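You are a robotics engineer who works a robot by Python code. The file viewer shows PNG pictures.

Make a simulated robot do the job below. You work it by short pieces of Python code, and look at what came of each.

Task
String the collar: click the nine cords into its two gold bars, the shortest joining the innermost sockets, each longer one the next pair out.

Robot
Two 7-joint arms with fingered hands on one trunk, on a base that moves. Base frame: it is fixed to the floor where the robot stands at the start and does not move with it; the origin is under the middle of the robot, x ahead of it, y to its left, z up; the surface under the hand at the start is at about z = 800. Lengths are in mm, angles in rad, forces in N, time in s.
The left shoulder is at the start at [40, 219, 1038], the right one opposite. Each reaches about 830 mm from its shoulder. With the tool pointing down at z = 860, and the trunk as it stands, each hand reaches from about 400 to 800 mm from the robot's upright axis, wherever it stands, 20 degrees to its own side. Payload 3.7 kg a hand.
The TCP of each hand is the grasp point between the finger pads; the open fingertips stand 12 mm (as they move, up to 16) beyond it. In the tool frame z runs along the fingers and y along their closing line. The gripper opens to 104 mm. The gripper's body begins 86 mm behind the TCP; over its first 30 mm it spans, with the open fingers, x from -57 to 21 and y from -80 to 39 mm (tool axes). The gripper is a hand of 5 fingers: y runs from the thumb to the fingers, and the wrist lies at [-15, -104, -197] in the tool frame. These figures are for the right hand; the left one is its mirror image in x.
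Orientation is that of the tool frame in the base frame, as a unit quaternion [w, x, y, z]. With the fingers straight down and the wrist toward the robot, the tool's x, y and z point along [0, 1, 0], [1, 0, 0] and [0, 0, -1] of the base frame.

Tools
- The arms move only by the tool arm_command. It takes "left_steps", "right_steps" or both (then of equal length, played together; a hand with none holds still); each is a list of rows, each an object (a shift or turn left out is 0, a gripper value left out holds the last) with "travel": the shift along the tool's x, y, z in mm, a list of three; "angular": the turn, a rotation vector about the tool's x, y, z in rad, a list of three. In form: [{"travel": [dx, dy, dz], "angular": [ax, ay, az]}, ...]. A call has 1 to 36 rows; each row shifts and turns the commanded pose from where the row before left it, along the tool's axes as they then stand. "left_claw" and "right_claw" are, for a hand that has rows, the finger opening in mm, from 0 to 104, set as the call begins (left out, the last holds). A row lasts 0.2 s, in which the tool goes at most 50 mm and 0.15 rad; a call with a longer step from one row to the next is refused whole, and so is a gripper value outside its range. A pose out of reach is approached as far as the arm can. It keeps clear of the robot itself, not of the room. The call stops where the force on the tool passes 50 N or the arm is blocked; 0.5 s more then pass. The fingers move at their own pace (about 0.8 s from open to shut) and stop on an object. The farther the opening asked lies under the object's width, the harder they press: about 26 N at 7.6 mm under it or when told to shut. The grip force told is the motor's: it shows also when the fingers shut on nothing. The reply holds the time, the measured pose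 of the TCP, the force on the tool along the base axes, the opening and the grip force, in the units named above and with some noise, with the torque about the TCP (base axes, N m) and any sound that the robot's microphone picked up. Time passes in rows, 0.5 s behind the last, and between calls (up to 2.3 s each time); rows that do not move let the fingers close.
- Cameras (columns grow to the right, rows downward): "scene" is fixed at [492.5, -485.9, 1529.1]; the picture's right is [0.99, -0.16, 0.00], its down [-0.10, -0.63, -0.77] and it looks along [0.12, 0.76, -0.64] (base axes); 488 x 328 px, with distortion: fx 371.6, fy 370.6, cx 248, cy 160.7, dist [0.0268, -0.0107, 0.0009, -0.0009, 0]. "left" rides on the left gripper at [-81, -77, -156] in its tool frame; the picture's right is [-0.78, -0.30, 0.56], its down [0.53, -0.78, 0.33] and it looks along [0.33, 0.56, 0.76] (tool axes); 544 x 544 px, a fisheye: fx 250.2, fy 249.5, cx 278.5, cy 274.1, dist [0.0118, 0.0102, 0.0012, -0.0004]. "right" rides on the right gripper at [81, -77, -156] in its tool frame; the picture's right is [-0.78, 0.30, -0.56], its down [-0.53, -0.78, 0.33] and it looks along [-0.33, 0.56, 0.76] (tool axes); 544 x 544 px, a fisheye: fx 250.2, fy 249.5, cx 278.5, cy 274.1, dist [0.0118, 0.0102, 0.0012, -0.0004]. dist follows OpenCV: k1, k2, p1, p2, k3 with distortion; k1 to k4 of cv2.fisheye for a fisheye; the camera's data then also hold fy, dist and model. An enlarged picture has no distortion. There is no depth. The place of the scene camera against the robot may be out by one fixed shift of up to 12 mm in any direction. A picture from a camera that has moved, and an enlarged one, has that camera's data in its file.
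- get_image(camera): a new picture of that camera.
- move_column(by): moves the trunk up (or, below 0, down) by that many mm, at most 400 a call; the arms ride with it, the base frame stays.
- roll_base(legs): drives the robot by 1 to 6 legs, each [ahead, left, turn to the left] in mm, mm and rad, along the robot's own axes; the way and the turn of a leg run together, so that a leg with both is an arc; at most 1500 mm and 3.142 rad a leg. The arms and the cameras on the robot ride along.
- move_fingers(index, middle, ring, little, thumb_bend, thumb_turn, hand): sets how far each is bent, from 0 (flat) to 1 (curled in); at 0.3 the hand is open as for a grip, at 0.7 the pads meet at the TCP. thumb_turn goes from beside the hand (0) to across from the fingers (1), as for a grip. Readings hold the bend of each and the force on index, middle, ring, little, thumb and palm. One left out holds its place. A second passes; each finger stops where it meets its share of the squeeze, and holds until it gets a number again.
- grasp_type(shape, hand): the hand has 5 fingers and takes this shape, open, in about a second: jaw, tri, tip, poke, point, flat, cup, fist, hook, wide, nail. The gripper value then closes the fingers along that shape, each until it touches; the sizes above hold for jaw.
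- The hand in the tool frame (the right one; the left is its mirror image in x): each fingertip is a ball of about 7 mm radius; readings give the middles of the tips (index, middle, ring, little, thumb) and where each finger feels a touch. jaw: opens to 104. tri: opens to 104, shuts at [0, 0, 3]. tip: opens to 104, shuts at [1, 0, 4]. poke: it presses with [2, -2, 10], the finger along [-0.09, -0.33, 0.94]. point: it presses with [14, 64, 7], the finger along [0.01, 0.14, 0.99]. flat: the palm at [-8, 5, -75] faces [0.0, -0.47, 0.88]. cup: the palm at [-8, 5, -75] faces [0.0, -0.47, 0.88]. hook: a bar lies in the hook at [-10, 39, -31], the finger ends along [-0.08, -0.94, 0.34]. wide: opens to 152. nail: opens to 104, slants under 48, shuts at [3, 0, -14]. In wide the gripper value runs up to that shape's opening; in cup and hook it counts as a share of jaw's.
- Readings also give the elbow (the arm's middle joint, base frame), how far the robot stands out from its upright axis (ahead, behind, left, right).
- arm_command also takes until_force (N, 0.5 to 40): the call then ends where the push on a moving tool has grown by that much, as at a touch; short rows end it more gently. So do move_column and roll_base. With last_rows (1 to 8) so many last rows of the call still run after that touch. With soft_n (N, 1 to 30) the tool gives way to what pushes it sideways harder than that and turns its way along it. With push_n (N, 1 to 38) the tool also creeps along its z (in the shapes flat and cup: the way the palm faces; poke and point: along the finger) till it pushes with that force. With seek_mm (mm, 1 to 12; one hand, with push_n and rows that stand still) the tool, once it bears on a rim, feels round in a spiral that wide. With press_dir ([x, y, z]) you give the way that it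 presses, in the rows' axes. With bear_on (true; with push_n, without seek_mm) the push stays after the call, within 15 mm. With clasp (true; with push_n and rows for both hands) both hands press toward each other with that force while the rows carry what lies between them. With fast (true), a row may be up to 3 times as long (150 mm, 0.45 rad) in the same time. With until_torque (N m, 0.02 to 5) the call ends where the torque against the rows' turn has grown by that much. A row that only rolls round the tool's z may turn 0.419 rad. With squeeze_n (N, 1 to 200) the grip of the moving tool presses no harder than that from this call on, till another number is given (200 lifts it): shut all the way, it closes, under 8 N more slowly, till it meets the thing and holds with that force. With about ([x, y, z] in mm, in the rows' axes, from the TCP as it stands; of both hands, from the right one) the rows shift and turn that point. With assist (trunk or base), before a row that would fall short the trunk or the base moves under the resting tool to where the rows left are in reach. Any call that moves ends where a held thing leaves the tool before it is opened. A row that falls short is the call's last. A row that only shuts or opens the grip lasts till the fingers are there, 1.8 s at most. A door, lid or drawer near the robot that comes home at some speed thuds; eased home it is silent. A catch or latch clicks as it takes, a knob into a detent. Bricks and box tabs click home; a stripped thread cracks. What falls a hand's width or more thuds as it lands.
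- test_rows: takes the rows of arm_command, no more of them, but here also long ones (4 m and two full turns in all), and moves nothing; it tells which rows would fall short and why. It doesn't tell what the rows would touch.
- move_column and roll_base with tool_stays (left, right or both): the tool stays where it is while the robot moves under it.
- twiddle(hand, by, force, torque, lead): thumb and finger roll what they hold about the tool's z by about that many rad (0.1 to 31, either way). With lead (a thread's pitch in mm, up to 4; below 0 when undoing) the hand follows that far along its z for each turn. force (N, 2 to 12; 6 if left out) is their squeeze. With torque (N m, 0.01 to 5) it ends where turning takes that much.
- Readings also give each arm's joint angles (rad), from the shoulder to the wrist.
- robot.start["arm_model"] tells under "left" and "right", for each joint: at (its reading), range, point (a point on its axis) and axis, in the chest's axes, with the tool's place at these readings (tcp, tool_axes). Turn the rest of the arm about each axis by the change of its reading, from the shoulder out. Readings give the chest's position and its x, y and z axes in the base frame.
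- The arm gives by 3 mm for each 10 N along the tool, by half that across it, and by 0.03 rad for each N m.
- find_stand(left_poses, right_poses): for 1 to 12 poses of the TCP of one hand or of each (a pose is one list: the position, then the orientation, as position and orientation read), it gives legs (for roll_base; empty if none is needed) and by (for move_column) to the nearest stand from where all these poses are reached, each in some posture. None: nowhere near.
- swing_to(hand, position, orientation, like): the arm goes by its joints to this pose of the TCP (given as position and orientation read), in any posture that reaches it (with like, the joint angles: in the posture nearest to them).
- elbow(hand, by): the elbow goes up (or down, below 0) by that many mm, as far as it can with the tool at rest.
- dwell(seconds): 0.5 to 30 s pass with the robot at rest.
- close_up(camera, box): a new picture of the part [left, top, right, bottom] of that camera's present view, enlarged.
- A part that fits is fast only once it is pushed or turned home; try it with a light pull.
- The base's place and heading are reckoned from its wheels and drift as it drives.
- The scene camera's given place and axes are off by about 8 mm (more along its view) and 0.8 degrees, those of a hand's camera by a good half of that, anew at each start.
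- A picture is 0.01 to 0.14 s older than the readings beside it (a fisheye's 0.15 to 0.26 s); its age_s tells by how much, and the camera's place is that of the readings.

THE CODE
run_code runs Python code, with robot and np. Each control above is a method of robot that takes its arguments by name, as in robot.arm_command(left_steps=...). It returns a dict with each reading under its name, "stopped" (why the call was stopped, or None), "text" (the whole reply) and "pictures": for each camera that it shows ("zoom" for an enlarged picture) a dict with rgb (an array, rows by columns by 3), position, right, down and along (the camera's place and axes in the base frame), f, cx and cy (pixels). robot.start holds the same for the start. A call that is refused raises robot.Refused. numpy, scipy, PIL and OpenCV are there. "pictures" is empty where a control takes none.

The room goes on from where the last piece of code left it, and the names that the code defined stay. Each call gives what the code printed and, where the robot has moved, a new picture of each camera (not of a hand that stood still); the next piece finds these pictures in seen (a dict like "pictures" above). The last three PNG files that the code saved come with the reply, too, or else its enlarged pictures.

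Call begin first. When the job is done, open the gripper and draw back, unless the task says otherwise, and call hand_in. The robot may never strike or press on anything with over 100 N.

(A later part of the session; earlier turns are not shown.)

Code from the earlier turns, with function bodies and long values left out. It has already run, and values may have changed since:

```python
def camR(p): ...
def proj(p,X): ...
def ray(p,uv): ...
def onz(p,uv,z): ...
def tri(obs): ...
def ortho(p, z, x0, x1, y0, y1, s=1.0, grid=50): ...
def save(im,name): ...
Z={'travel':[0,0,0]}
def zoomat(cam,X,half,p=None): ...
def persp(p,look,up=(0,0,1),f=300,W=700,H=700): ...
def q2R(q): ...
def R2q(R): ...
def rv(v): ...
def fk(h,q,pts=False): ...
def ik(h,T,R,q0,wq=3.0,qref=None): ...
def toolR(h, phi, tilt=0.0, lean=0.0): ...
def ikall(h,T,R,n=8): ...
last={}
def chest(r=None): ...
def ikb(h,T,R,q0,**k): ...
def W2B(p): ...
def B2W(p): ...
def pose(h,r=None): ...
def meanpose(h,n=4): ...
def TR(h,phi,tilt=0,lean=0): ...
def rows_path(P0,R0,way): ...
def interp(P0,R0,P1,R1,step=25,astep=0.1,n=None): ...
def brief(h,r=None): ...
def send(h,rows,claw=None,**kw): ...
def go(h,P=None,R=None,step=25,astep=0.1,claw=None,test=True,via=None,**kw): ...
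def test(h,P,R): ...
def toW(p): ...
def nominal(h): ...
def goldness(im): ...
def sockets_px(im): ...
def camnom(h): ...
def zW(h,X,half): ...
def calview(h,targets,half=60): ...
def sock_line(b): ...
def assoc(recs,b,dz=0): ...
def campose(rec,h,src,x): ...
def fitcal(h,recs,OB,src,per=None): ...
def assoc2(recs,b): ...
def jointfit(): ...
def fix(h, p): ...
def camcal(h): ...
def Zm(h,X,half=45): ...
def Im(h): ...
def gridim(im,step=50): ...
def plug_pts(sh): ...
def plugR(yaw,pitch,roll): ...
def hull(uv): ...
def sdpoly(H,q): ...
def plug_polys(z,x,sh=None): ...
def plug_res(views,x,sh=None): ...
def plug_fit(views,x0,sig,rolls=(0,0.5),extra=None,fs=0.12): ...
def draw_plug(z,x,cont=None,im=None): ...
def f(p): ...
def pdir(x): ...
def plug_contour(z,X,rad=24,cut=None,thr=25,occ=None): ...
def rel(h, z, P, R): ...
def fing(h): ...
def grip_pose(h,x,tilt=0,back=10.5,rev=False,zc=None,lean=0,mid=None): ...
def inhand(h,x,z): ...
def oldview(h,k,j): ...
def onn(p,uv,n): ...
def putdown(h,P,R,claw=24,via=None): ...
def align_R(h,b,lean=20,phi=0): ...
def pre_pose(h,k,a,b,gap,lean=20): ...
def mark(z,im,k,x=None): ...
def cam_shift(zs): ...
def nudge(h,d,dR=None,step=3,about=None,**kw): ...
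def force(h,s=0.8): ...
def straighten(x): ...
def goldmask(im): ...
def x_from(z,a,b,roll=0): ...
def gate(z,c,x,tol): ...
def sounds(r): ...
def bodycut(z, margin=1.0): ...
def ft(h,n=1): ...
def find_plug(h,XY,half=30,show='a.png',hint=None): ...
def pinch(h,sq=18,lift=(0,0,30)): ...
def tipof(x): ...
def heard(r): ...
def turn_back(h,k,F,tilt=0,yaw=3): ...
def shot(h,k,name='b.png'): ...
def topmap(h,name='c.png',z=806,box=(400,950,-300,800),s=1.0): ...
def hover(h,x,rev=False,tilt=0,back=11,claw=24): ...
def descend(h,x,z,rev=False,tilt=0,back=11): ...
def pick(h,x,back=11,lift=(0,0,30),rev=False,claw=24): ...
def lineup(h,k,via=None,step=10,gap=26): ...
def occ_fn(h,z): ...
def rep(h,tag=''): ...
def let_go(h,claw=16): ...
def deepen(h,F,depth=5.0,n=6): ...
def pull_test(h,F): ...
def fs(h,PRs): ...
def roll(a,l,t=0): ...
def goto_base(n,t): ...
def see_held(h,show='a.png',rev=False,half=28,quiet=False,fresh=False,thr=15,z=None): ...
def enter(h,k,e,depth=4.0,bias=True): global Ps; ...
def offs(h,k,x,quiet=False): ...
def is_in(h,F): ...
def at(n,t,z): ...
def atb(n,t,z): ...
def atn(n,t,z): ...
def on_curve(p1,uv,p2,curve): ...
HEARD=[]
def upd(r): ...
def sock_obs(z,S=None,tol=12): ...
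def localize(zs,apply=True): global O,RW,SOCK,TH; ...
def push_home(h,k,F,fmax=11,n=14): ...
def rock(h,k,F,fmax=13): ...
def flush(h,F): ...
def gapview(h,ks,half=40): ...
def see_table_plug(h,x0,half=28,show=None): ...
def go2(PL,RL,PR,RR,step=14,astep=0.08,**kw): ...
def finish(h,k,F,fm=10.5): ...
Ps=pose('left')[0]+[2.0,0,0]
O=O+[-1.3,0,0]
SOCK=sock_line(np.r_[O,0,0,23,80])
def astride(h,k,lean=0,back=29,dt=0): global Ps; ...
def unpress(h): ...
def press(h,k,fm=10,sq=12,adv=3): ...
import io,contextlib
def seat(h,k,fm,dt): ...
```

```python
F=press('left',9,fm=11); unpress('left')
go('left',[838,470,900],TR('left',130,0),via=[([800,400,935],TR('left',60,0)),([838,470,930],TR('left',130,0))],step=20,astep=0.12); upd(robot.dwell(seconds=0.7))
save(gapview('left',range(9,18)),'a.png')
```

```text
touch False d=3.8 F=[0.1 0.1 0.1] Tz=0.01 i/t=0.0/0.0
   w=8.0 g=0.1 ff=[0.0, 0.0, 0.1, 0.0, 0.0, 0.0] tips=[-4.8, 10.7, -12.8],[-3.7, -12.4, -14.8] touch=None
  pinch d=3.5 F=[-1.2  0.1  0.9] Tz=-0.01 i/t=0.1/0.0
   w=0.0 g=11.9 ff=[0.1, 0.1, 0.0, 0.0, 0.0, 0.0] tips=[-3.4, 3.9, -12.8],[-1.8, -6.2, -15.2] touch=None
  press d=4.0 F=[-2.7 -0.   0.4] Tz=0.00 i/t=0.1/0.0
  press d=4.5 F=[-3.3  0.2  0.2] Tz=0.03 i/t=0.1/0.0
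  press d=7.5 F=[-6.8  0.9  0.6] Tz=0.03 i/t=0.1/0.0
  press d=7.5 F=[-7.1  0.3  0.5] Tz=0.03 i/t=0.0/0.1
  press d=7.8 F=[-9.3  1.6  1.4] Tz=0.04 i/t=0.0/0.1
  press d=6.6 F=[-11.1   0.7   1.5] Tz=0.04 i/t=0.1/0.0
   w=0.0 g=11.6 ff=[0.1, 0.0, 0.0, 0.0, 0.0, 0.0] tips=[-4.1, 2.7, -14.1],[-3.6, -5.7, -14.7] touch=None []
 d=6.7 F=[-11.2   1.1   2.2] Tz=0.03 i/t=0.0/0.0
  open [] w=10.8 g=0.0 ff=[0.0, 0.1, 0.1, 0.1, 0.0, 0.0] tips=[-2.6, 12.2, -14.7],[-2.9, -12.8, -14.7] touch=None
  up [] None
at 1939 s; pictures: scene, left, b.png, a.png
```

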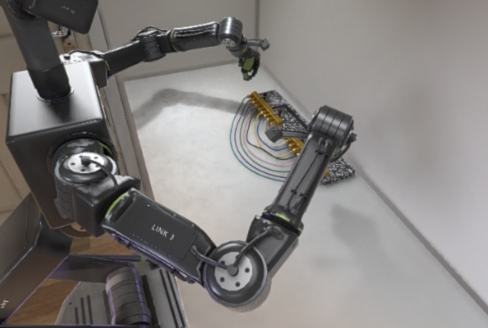

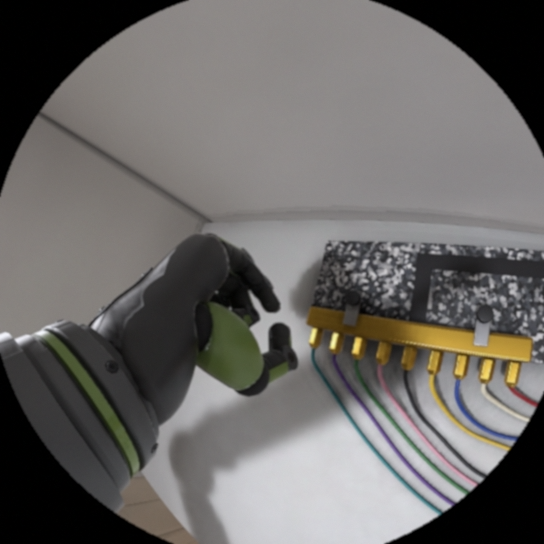

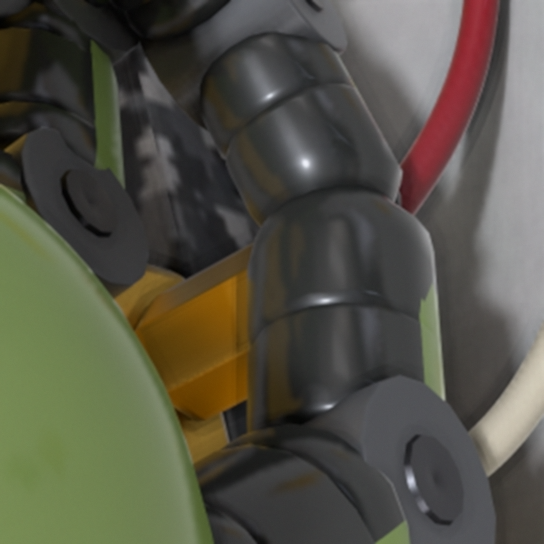

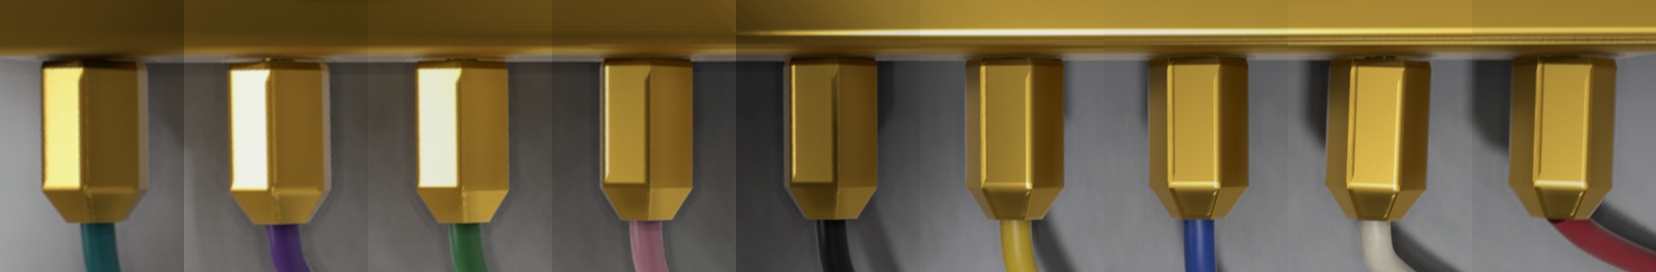

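```python
go('left',[790,490,950],TR('left',60,0),via=[([838,470,935],TR('left',130,0))],step=20,astep=0.12)
for k,fm in((1,9.8),(3,10.5),(5,11),(6,11),(7,11),(8,11)): seat('right',k,fm,0.8)
go('right',[838,30,897],TR('right',-130,0),via=[([810,120,925],TR('right',-60,0)),([838,30,920],TR('right',-130,0))],step=20,astep=0.12); upd(robot.dwell(seconds=0.7))
save(gapview('right',range(0,9)),'a.png')
```

```text
1 [-9.3 -1.   1. ] 6.9 (1566.9, 'heard: snap') [615.0, 409.0, 558.0, 457.0]
3 [-9.9 -0.3  1.4] 6.5 (1566.9, 'heard: snap') [613.0, 408.0, 559.0, 434.0]
5 [-10.9  -0.8   1.1] 6.4 (1566.9, 'heard: snap') [615.0, 410.0, 558.0, 405.0]
6 [-12.4  -1.    1.7] 7.1 (1566.9, 'heard: snap') [616.0, 408.0, 559.0, 391.0]
7 [-11.   -1.7   2.4] 8.7 (1566.9, 'heard: snap') [616.0, 408.0, 559.0, 370.0]
8 [-10.8  -0.6   1.3] 7.3 (1566.9, 'heard: snap') [615.0, 407.0, 560.0, 353.0]
at 2136 s; pictures: scene, right, left, b.png, a.png
```

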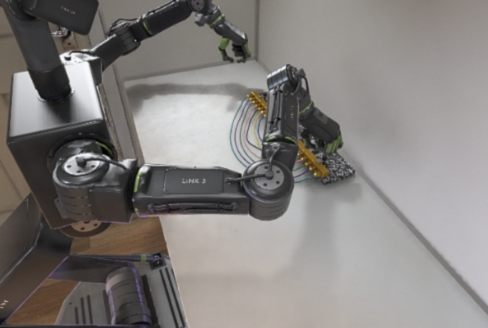

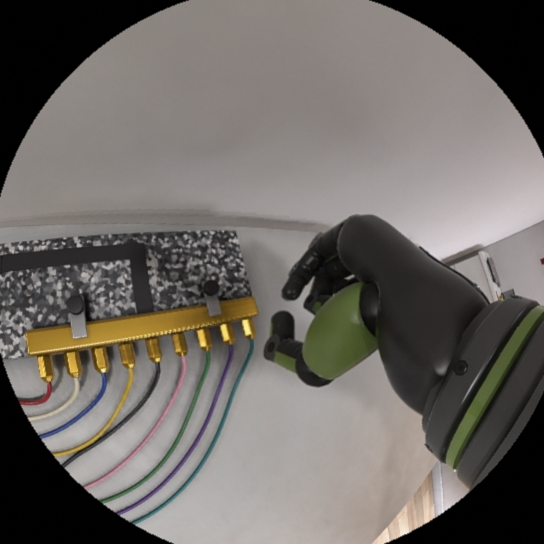

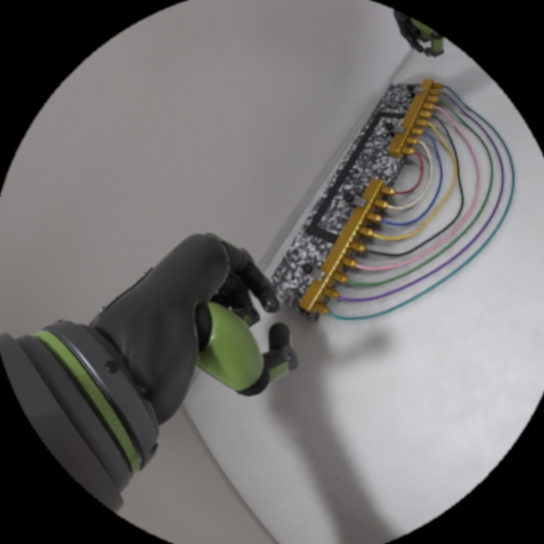

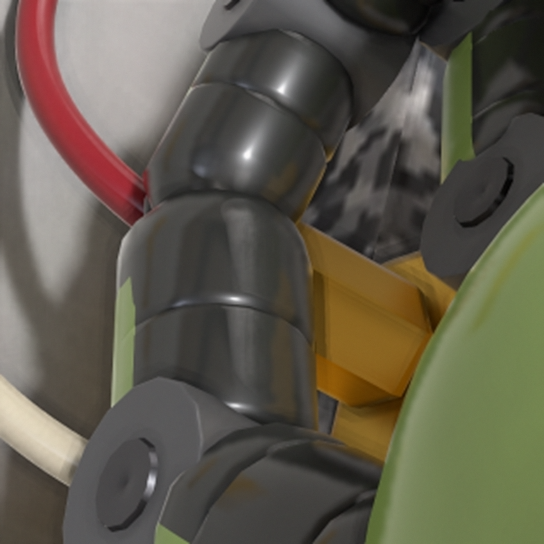

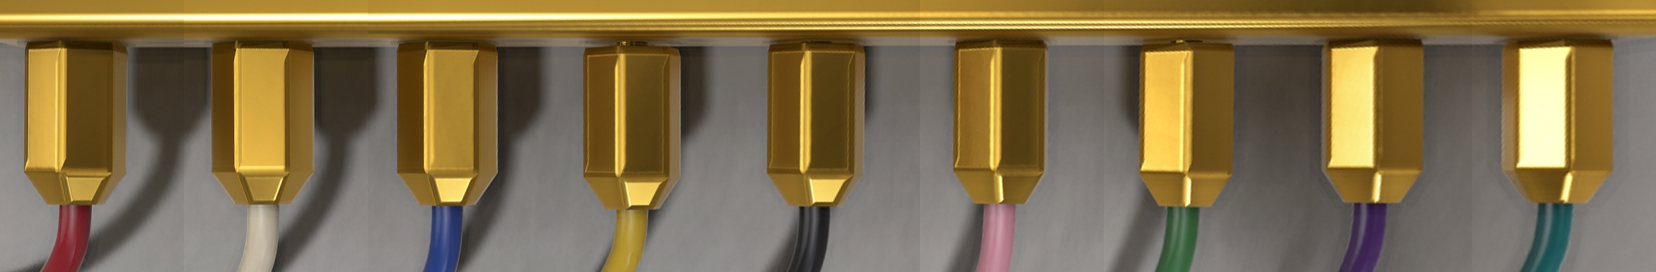

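```python
O=O+[2,0,0]; SOCK=sock_line(np.r_[O,0,0,23,80])
go('right',[805,90,925],TR('right',-50,0),via=[([838,30,920],TR('right',-130,0))],step=20,astep=0.12)
for k,fm in((5,11),(2,10)): seat('right',k,fm,0.6)
go('right',[838,30,897],TR('right',-130,0),via=[([810,60,925],TR('right',-60,0)),([838,30,920],TR('right',-130,0))],step=20,astep=0.12); upd(robot.dwell(seconds=0.7))
save(gapview('right',range(0,9)),'a.png')
go('right',[740,90,960],TR('right',-75,0),via=[([830,30,935],TR('right',-120,0))],step=20,astep=0.12); upd(robot.dwell(seconds=0.7))
z=Zm('right',[745,235,805],95); save(np.hstack([z['rgb'],Zm('left',[745,235,805],95)['rgb']]),'b.png')
topmap('right','c.png',box=(620,950,-30,520),s=2.0)
```

```text
5 [-10.9  -1.3   1.5] 3.7 (1566.9, 'heard: snap') [613.0, 409.0, 558.0, 406.0]
2 [-9.3 -1.5  1.7] 4.0 (1566.9, 'heard: snap') [613.0, 408.0, 558.0, 446.0]
at 2202 s; pictures: scene, right, a.png, b.png, c.png
```

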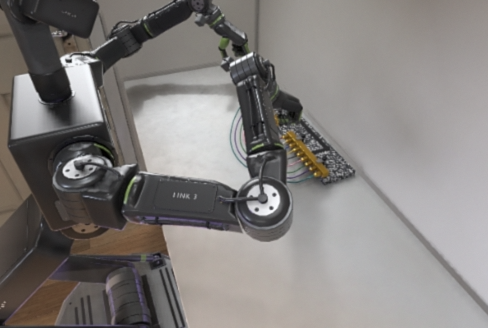

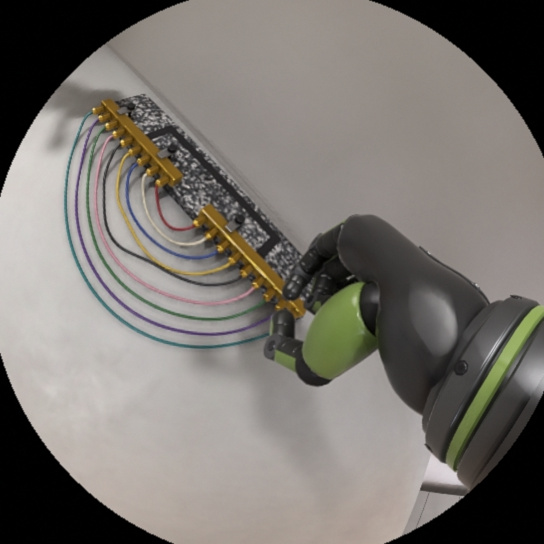

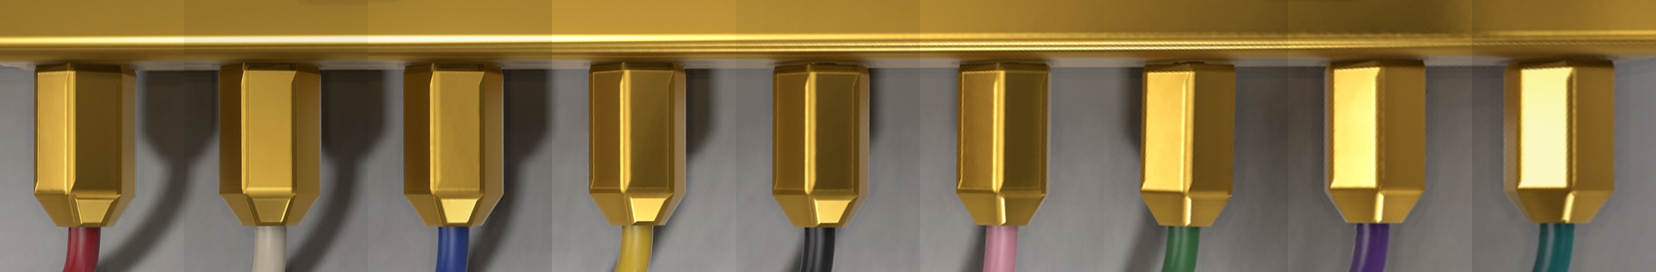

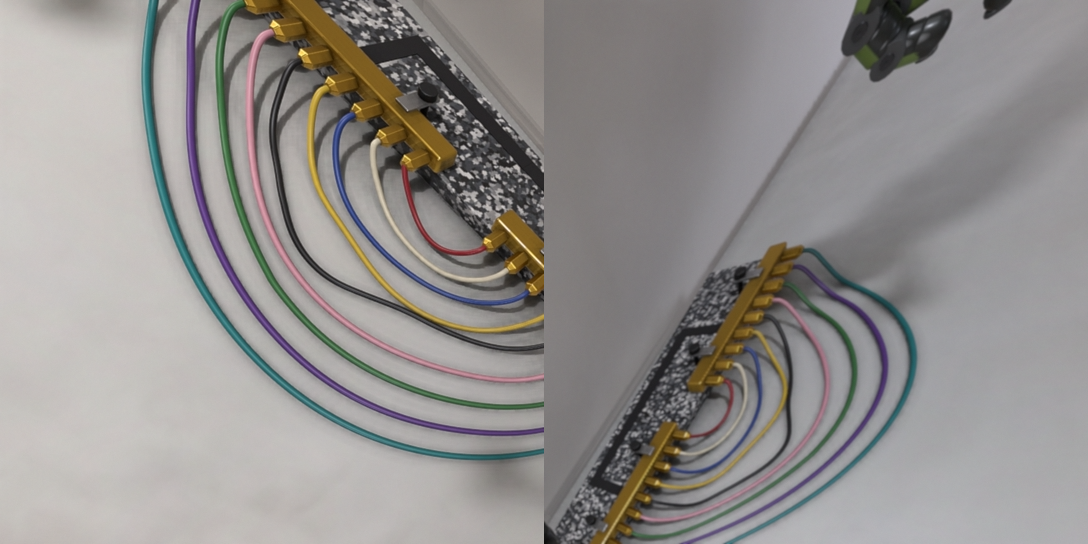

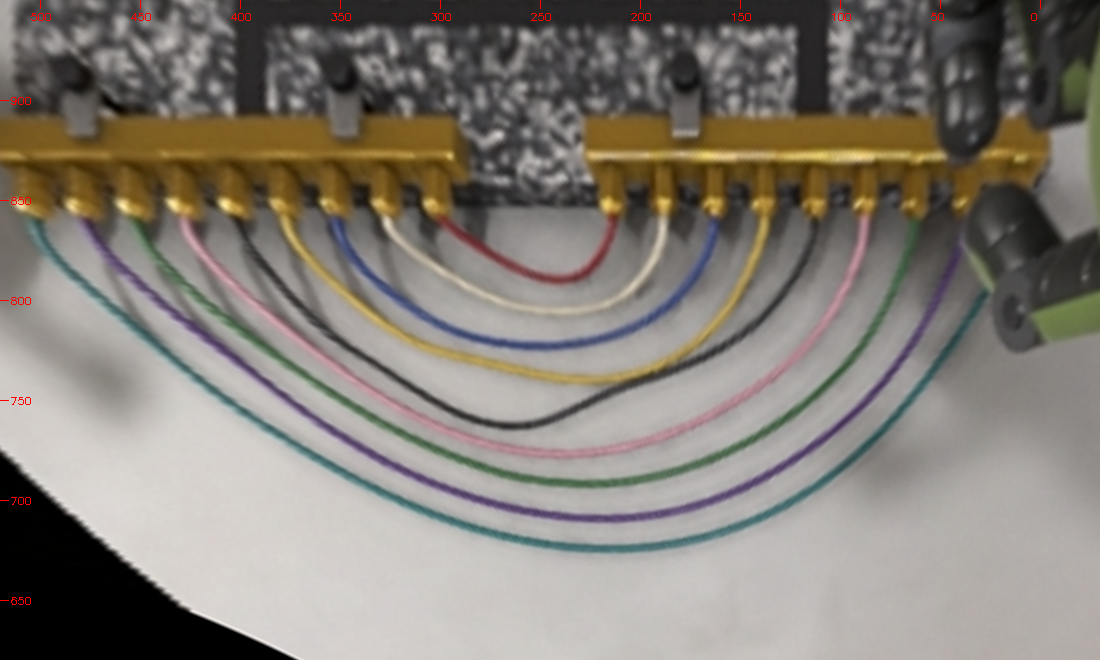

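```python
go('right',[720,-60,990],TR('right',-65,0),step=20,claw=70)
go('left',[745,420,990],TR('left',65,0),step=20,claw=70); print(last['stands out'])
goto_base(250,110)
goto_base(110,100)
r=upd(robot.dwell(seconds=3)); print(pose('left')[0],pose('right')[0],last['left_width'],last['right_width'],HEARD[-3:])
z=robot.close_up(camera='scene',box=[215,75,375,205])['pictures']['zoom']; save(z['rgb'],'a.png')
z=Zm('right',[780,245,815],270); save(z['rgb'],'b.png')
z=Zm('left',[780,245,815],270); save(z['rgb'],'c.png')
```

```text
[545.0, 409.0, 550.0, 570.0]
  base [252.  104.6] -0.003 [545.0, 409.0, 549.0, 571.0] []
  base [107.2 101.8] 0.009 [544.0, 409.0, 550.0, 569.0] []
[595.89 335.82 990.7 ] [ 570.38 -147.75  990.2 ] 70.2 70.7 [(1403.6, 'heard: snap'), (1502.5, 'heard: snap'), (1566.9, 'heard: snap')]
at 2212 s; pictures: scene, right, left, a.png, b.png, c.png
```

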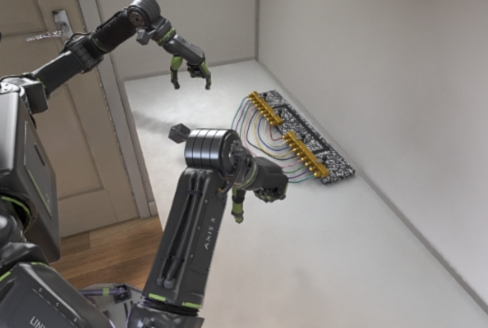

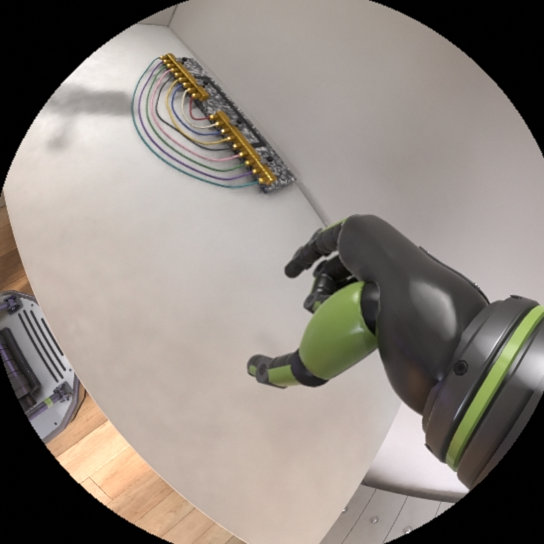

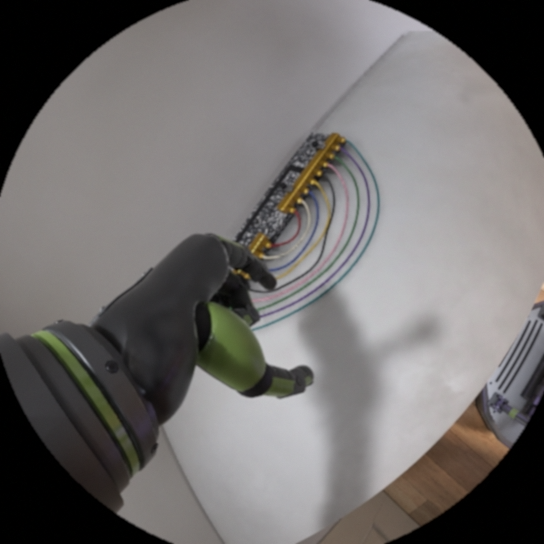

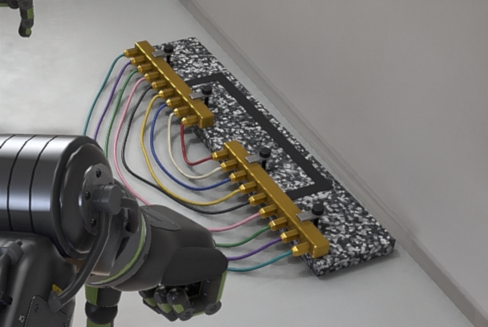

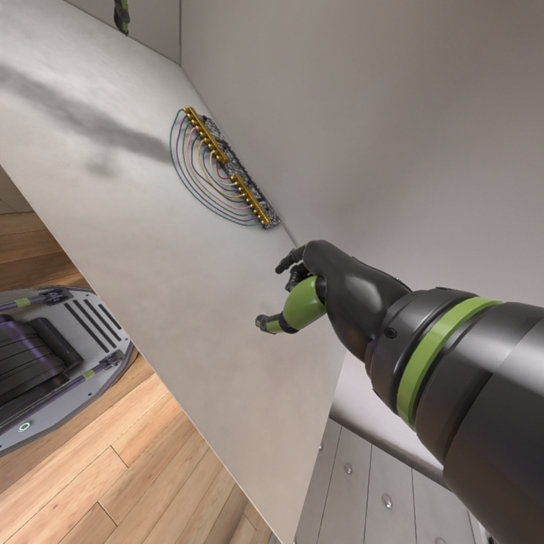

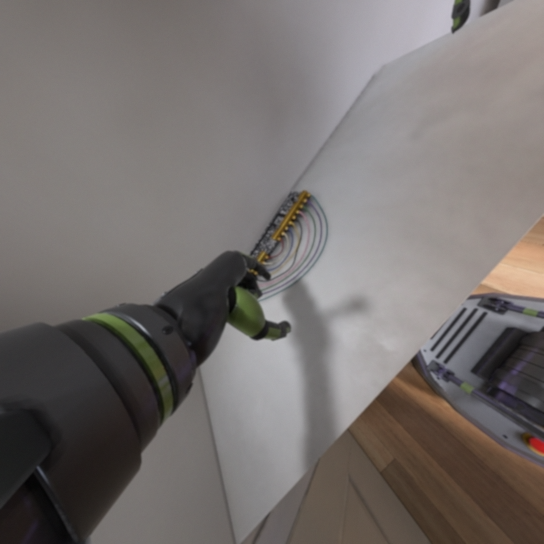

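```python
s0=robot.start['pictures']['scene']['rgb']; s1=robot.get_image(camera='scene')['pictures']['scene']['rgb']
import cv2
c=lambda s:cv2.resize(s[70:210,215:385],None,fx=4,fy=4,interpolation=cv2.INTER_CUBIC)
save(np.hstack([c(s0),c(s1)]),'a.png')
for nm,(x0,y0,x1,y1) in {'right end':(322,152,352,184),'left end':(258,88,288,112)}.items():
    T=cv2.resize(s0[y0:y1,x0:x1],None,fx=4,fy=4,interpolation=cv2.INTER_CUBIC); I=cv2.resize(s1[y0-8:y1+8,x0-8:x1+8],None,fx=4,fy=4,interpolation=cv2.INTER_CUBIC)
    m=cv2.matchTemplate(I,T,cv2.TM_CCOEFF_NORMED); _,v,_,p=cv2.minMaxLoc(m); print(nm,(np.array(p)-32)/4,'px',round(v,2))
```

```text
right end [ 3.25 -1.  ] px 0.95
left end [ 1.25 -0.25] px 0.93
at 2212 s; pictures: a.png
```

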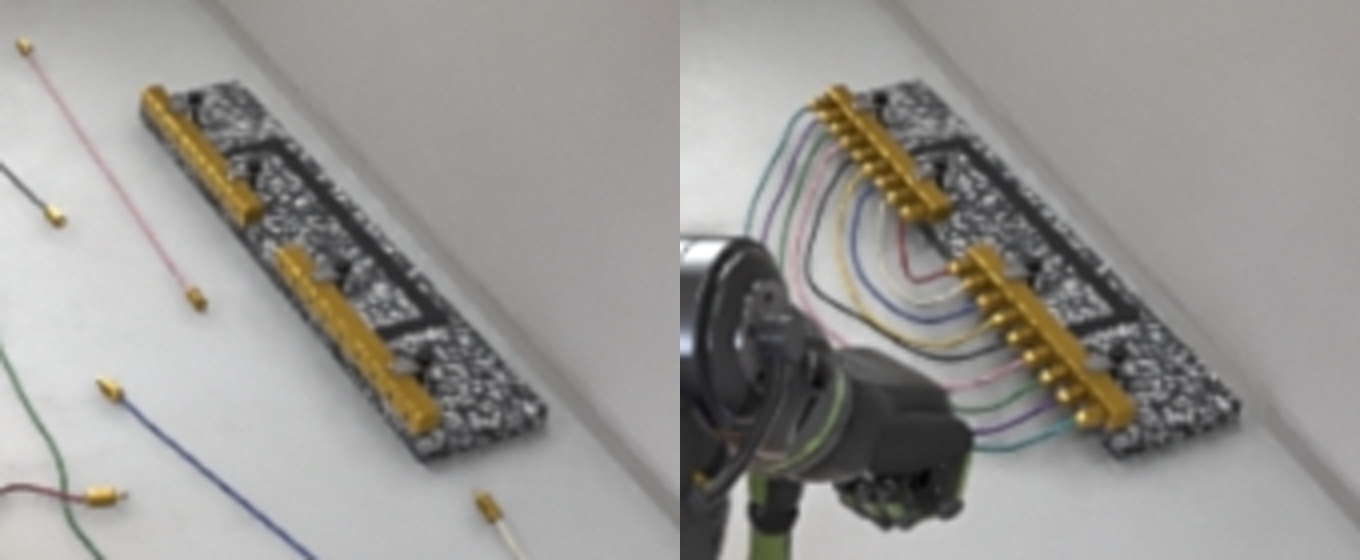

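Request:
hand_in()

```text
Handed in.
```

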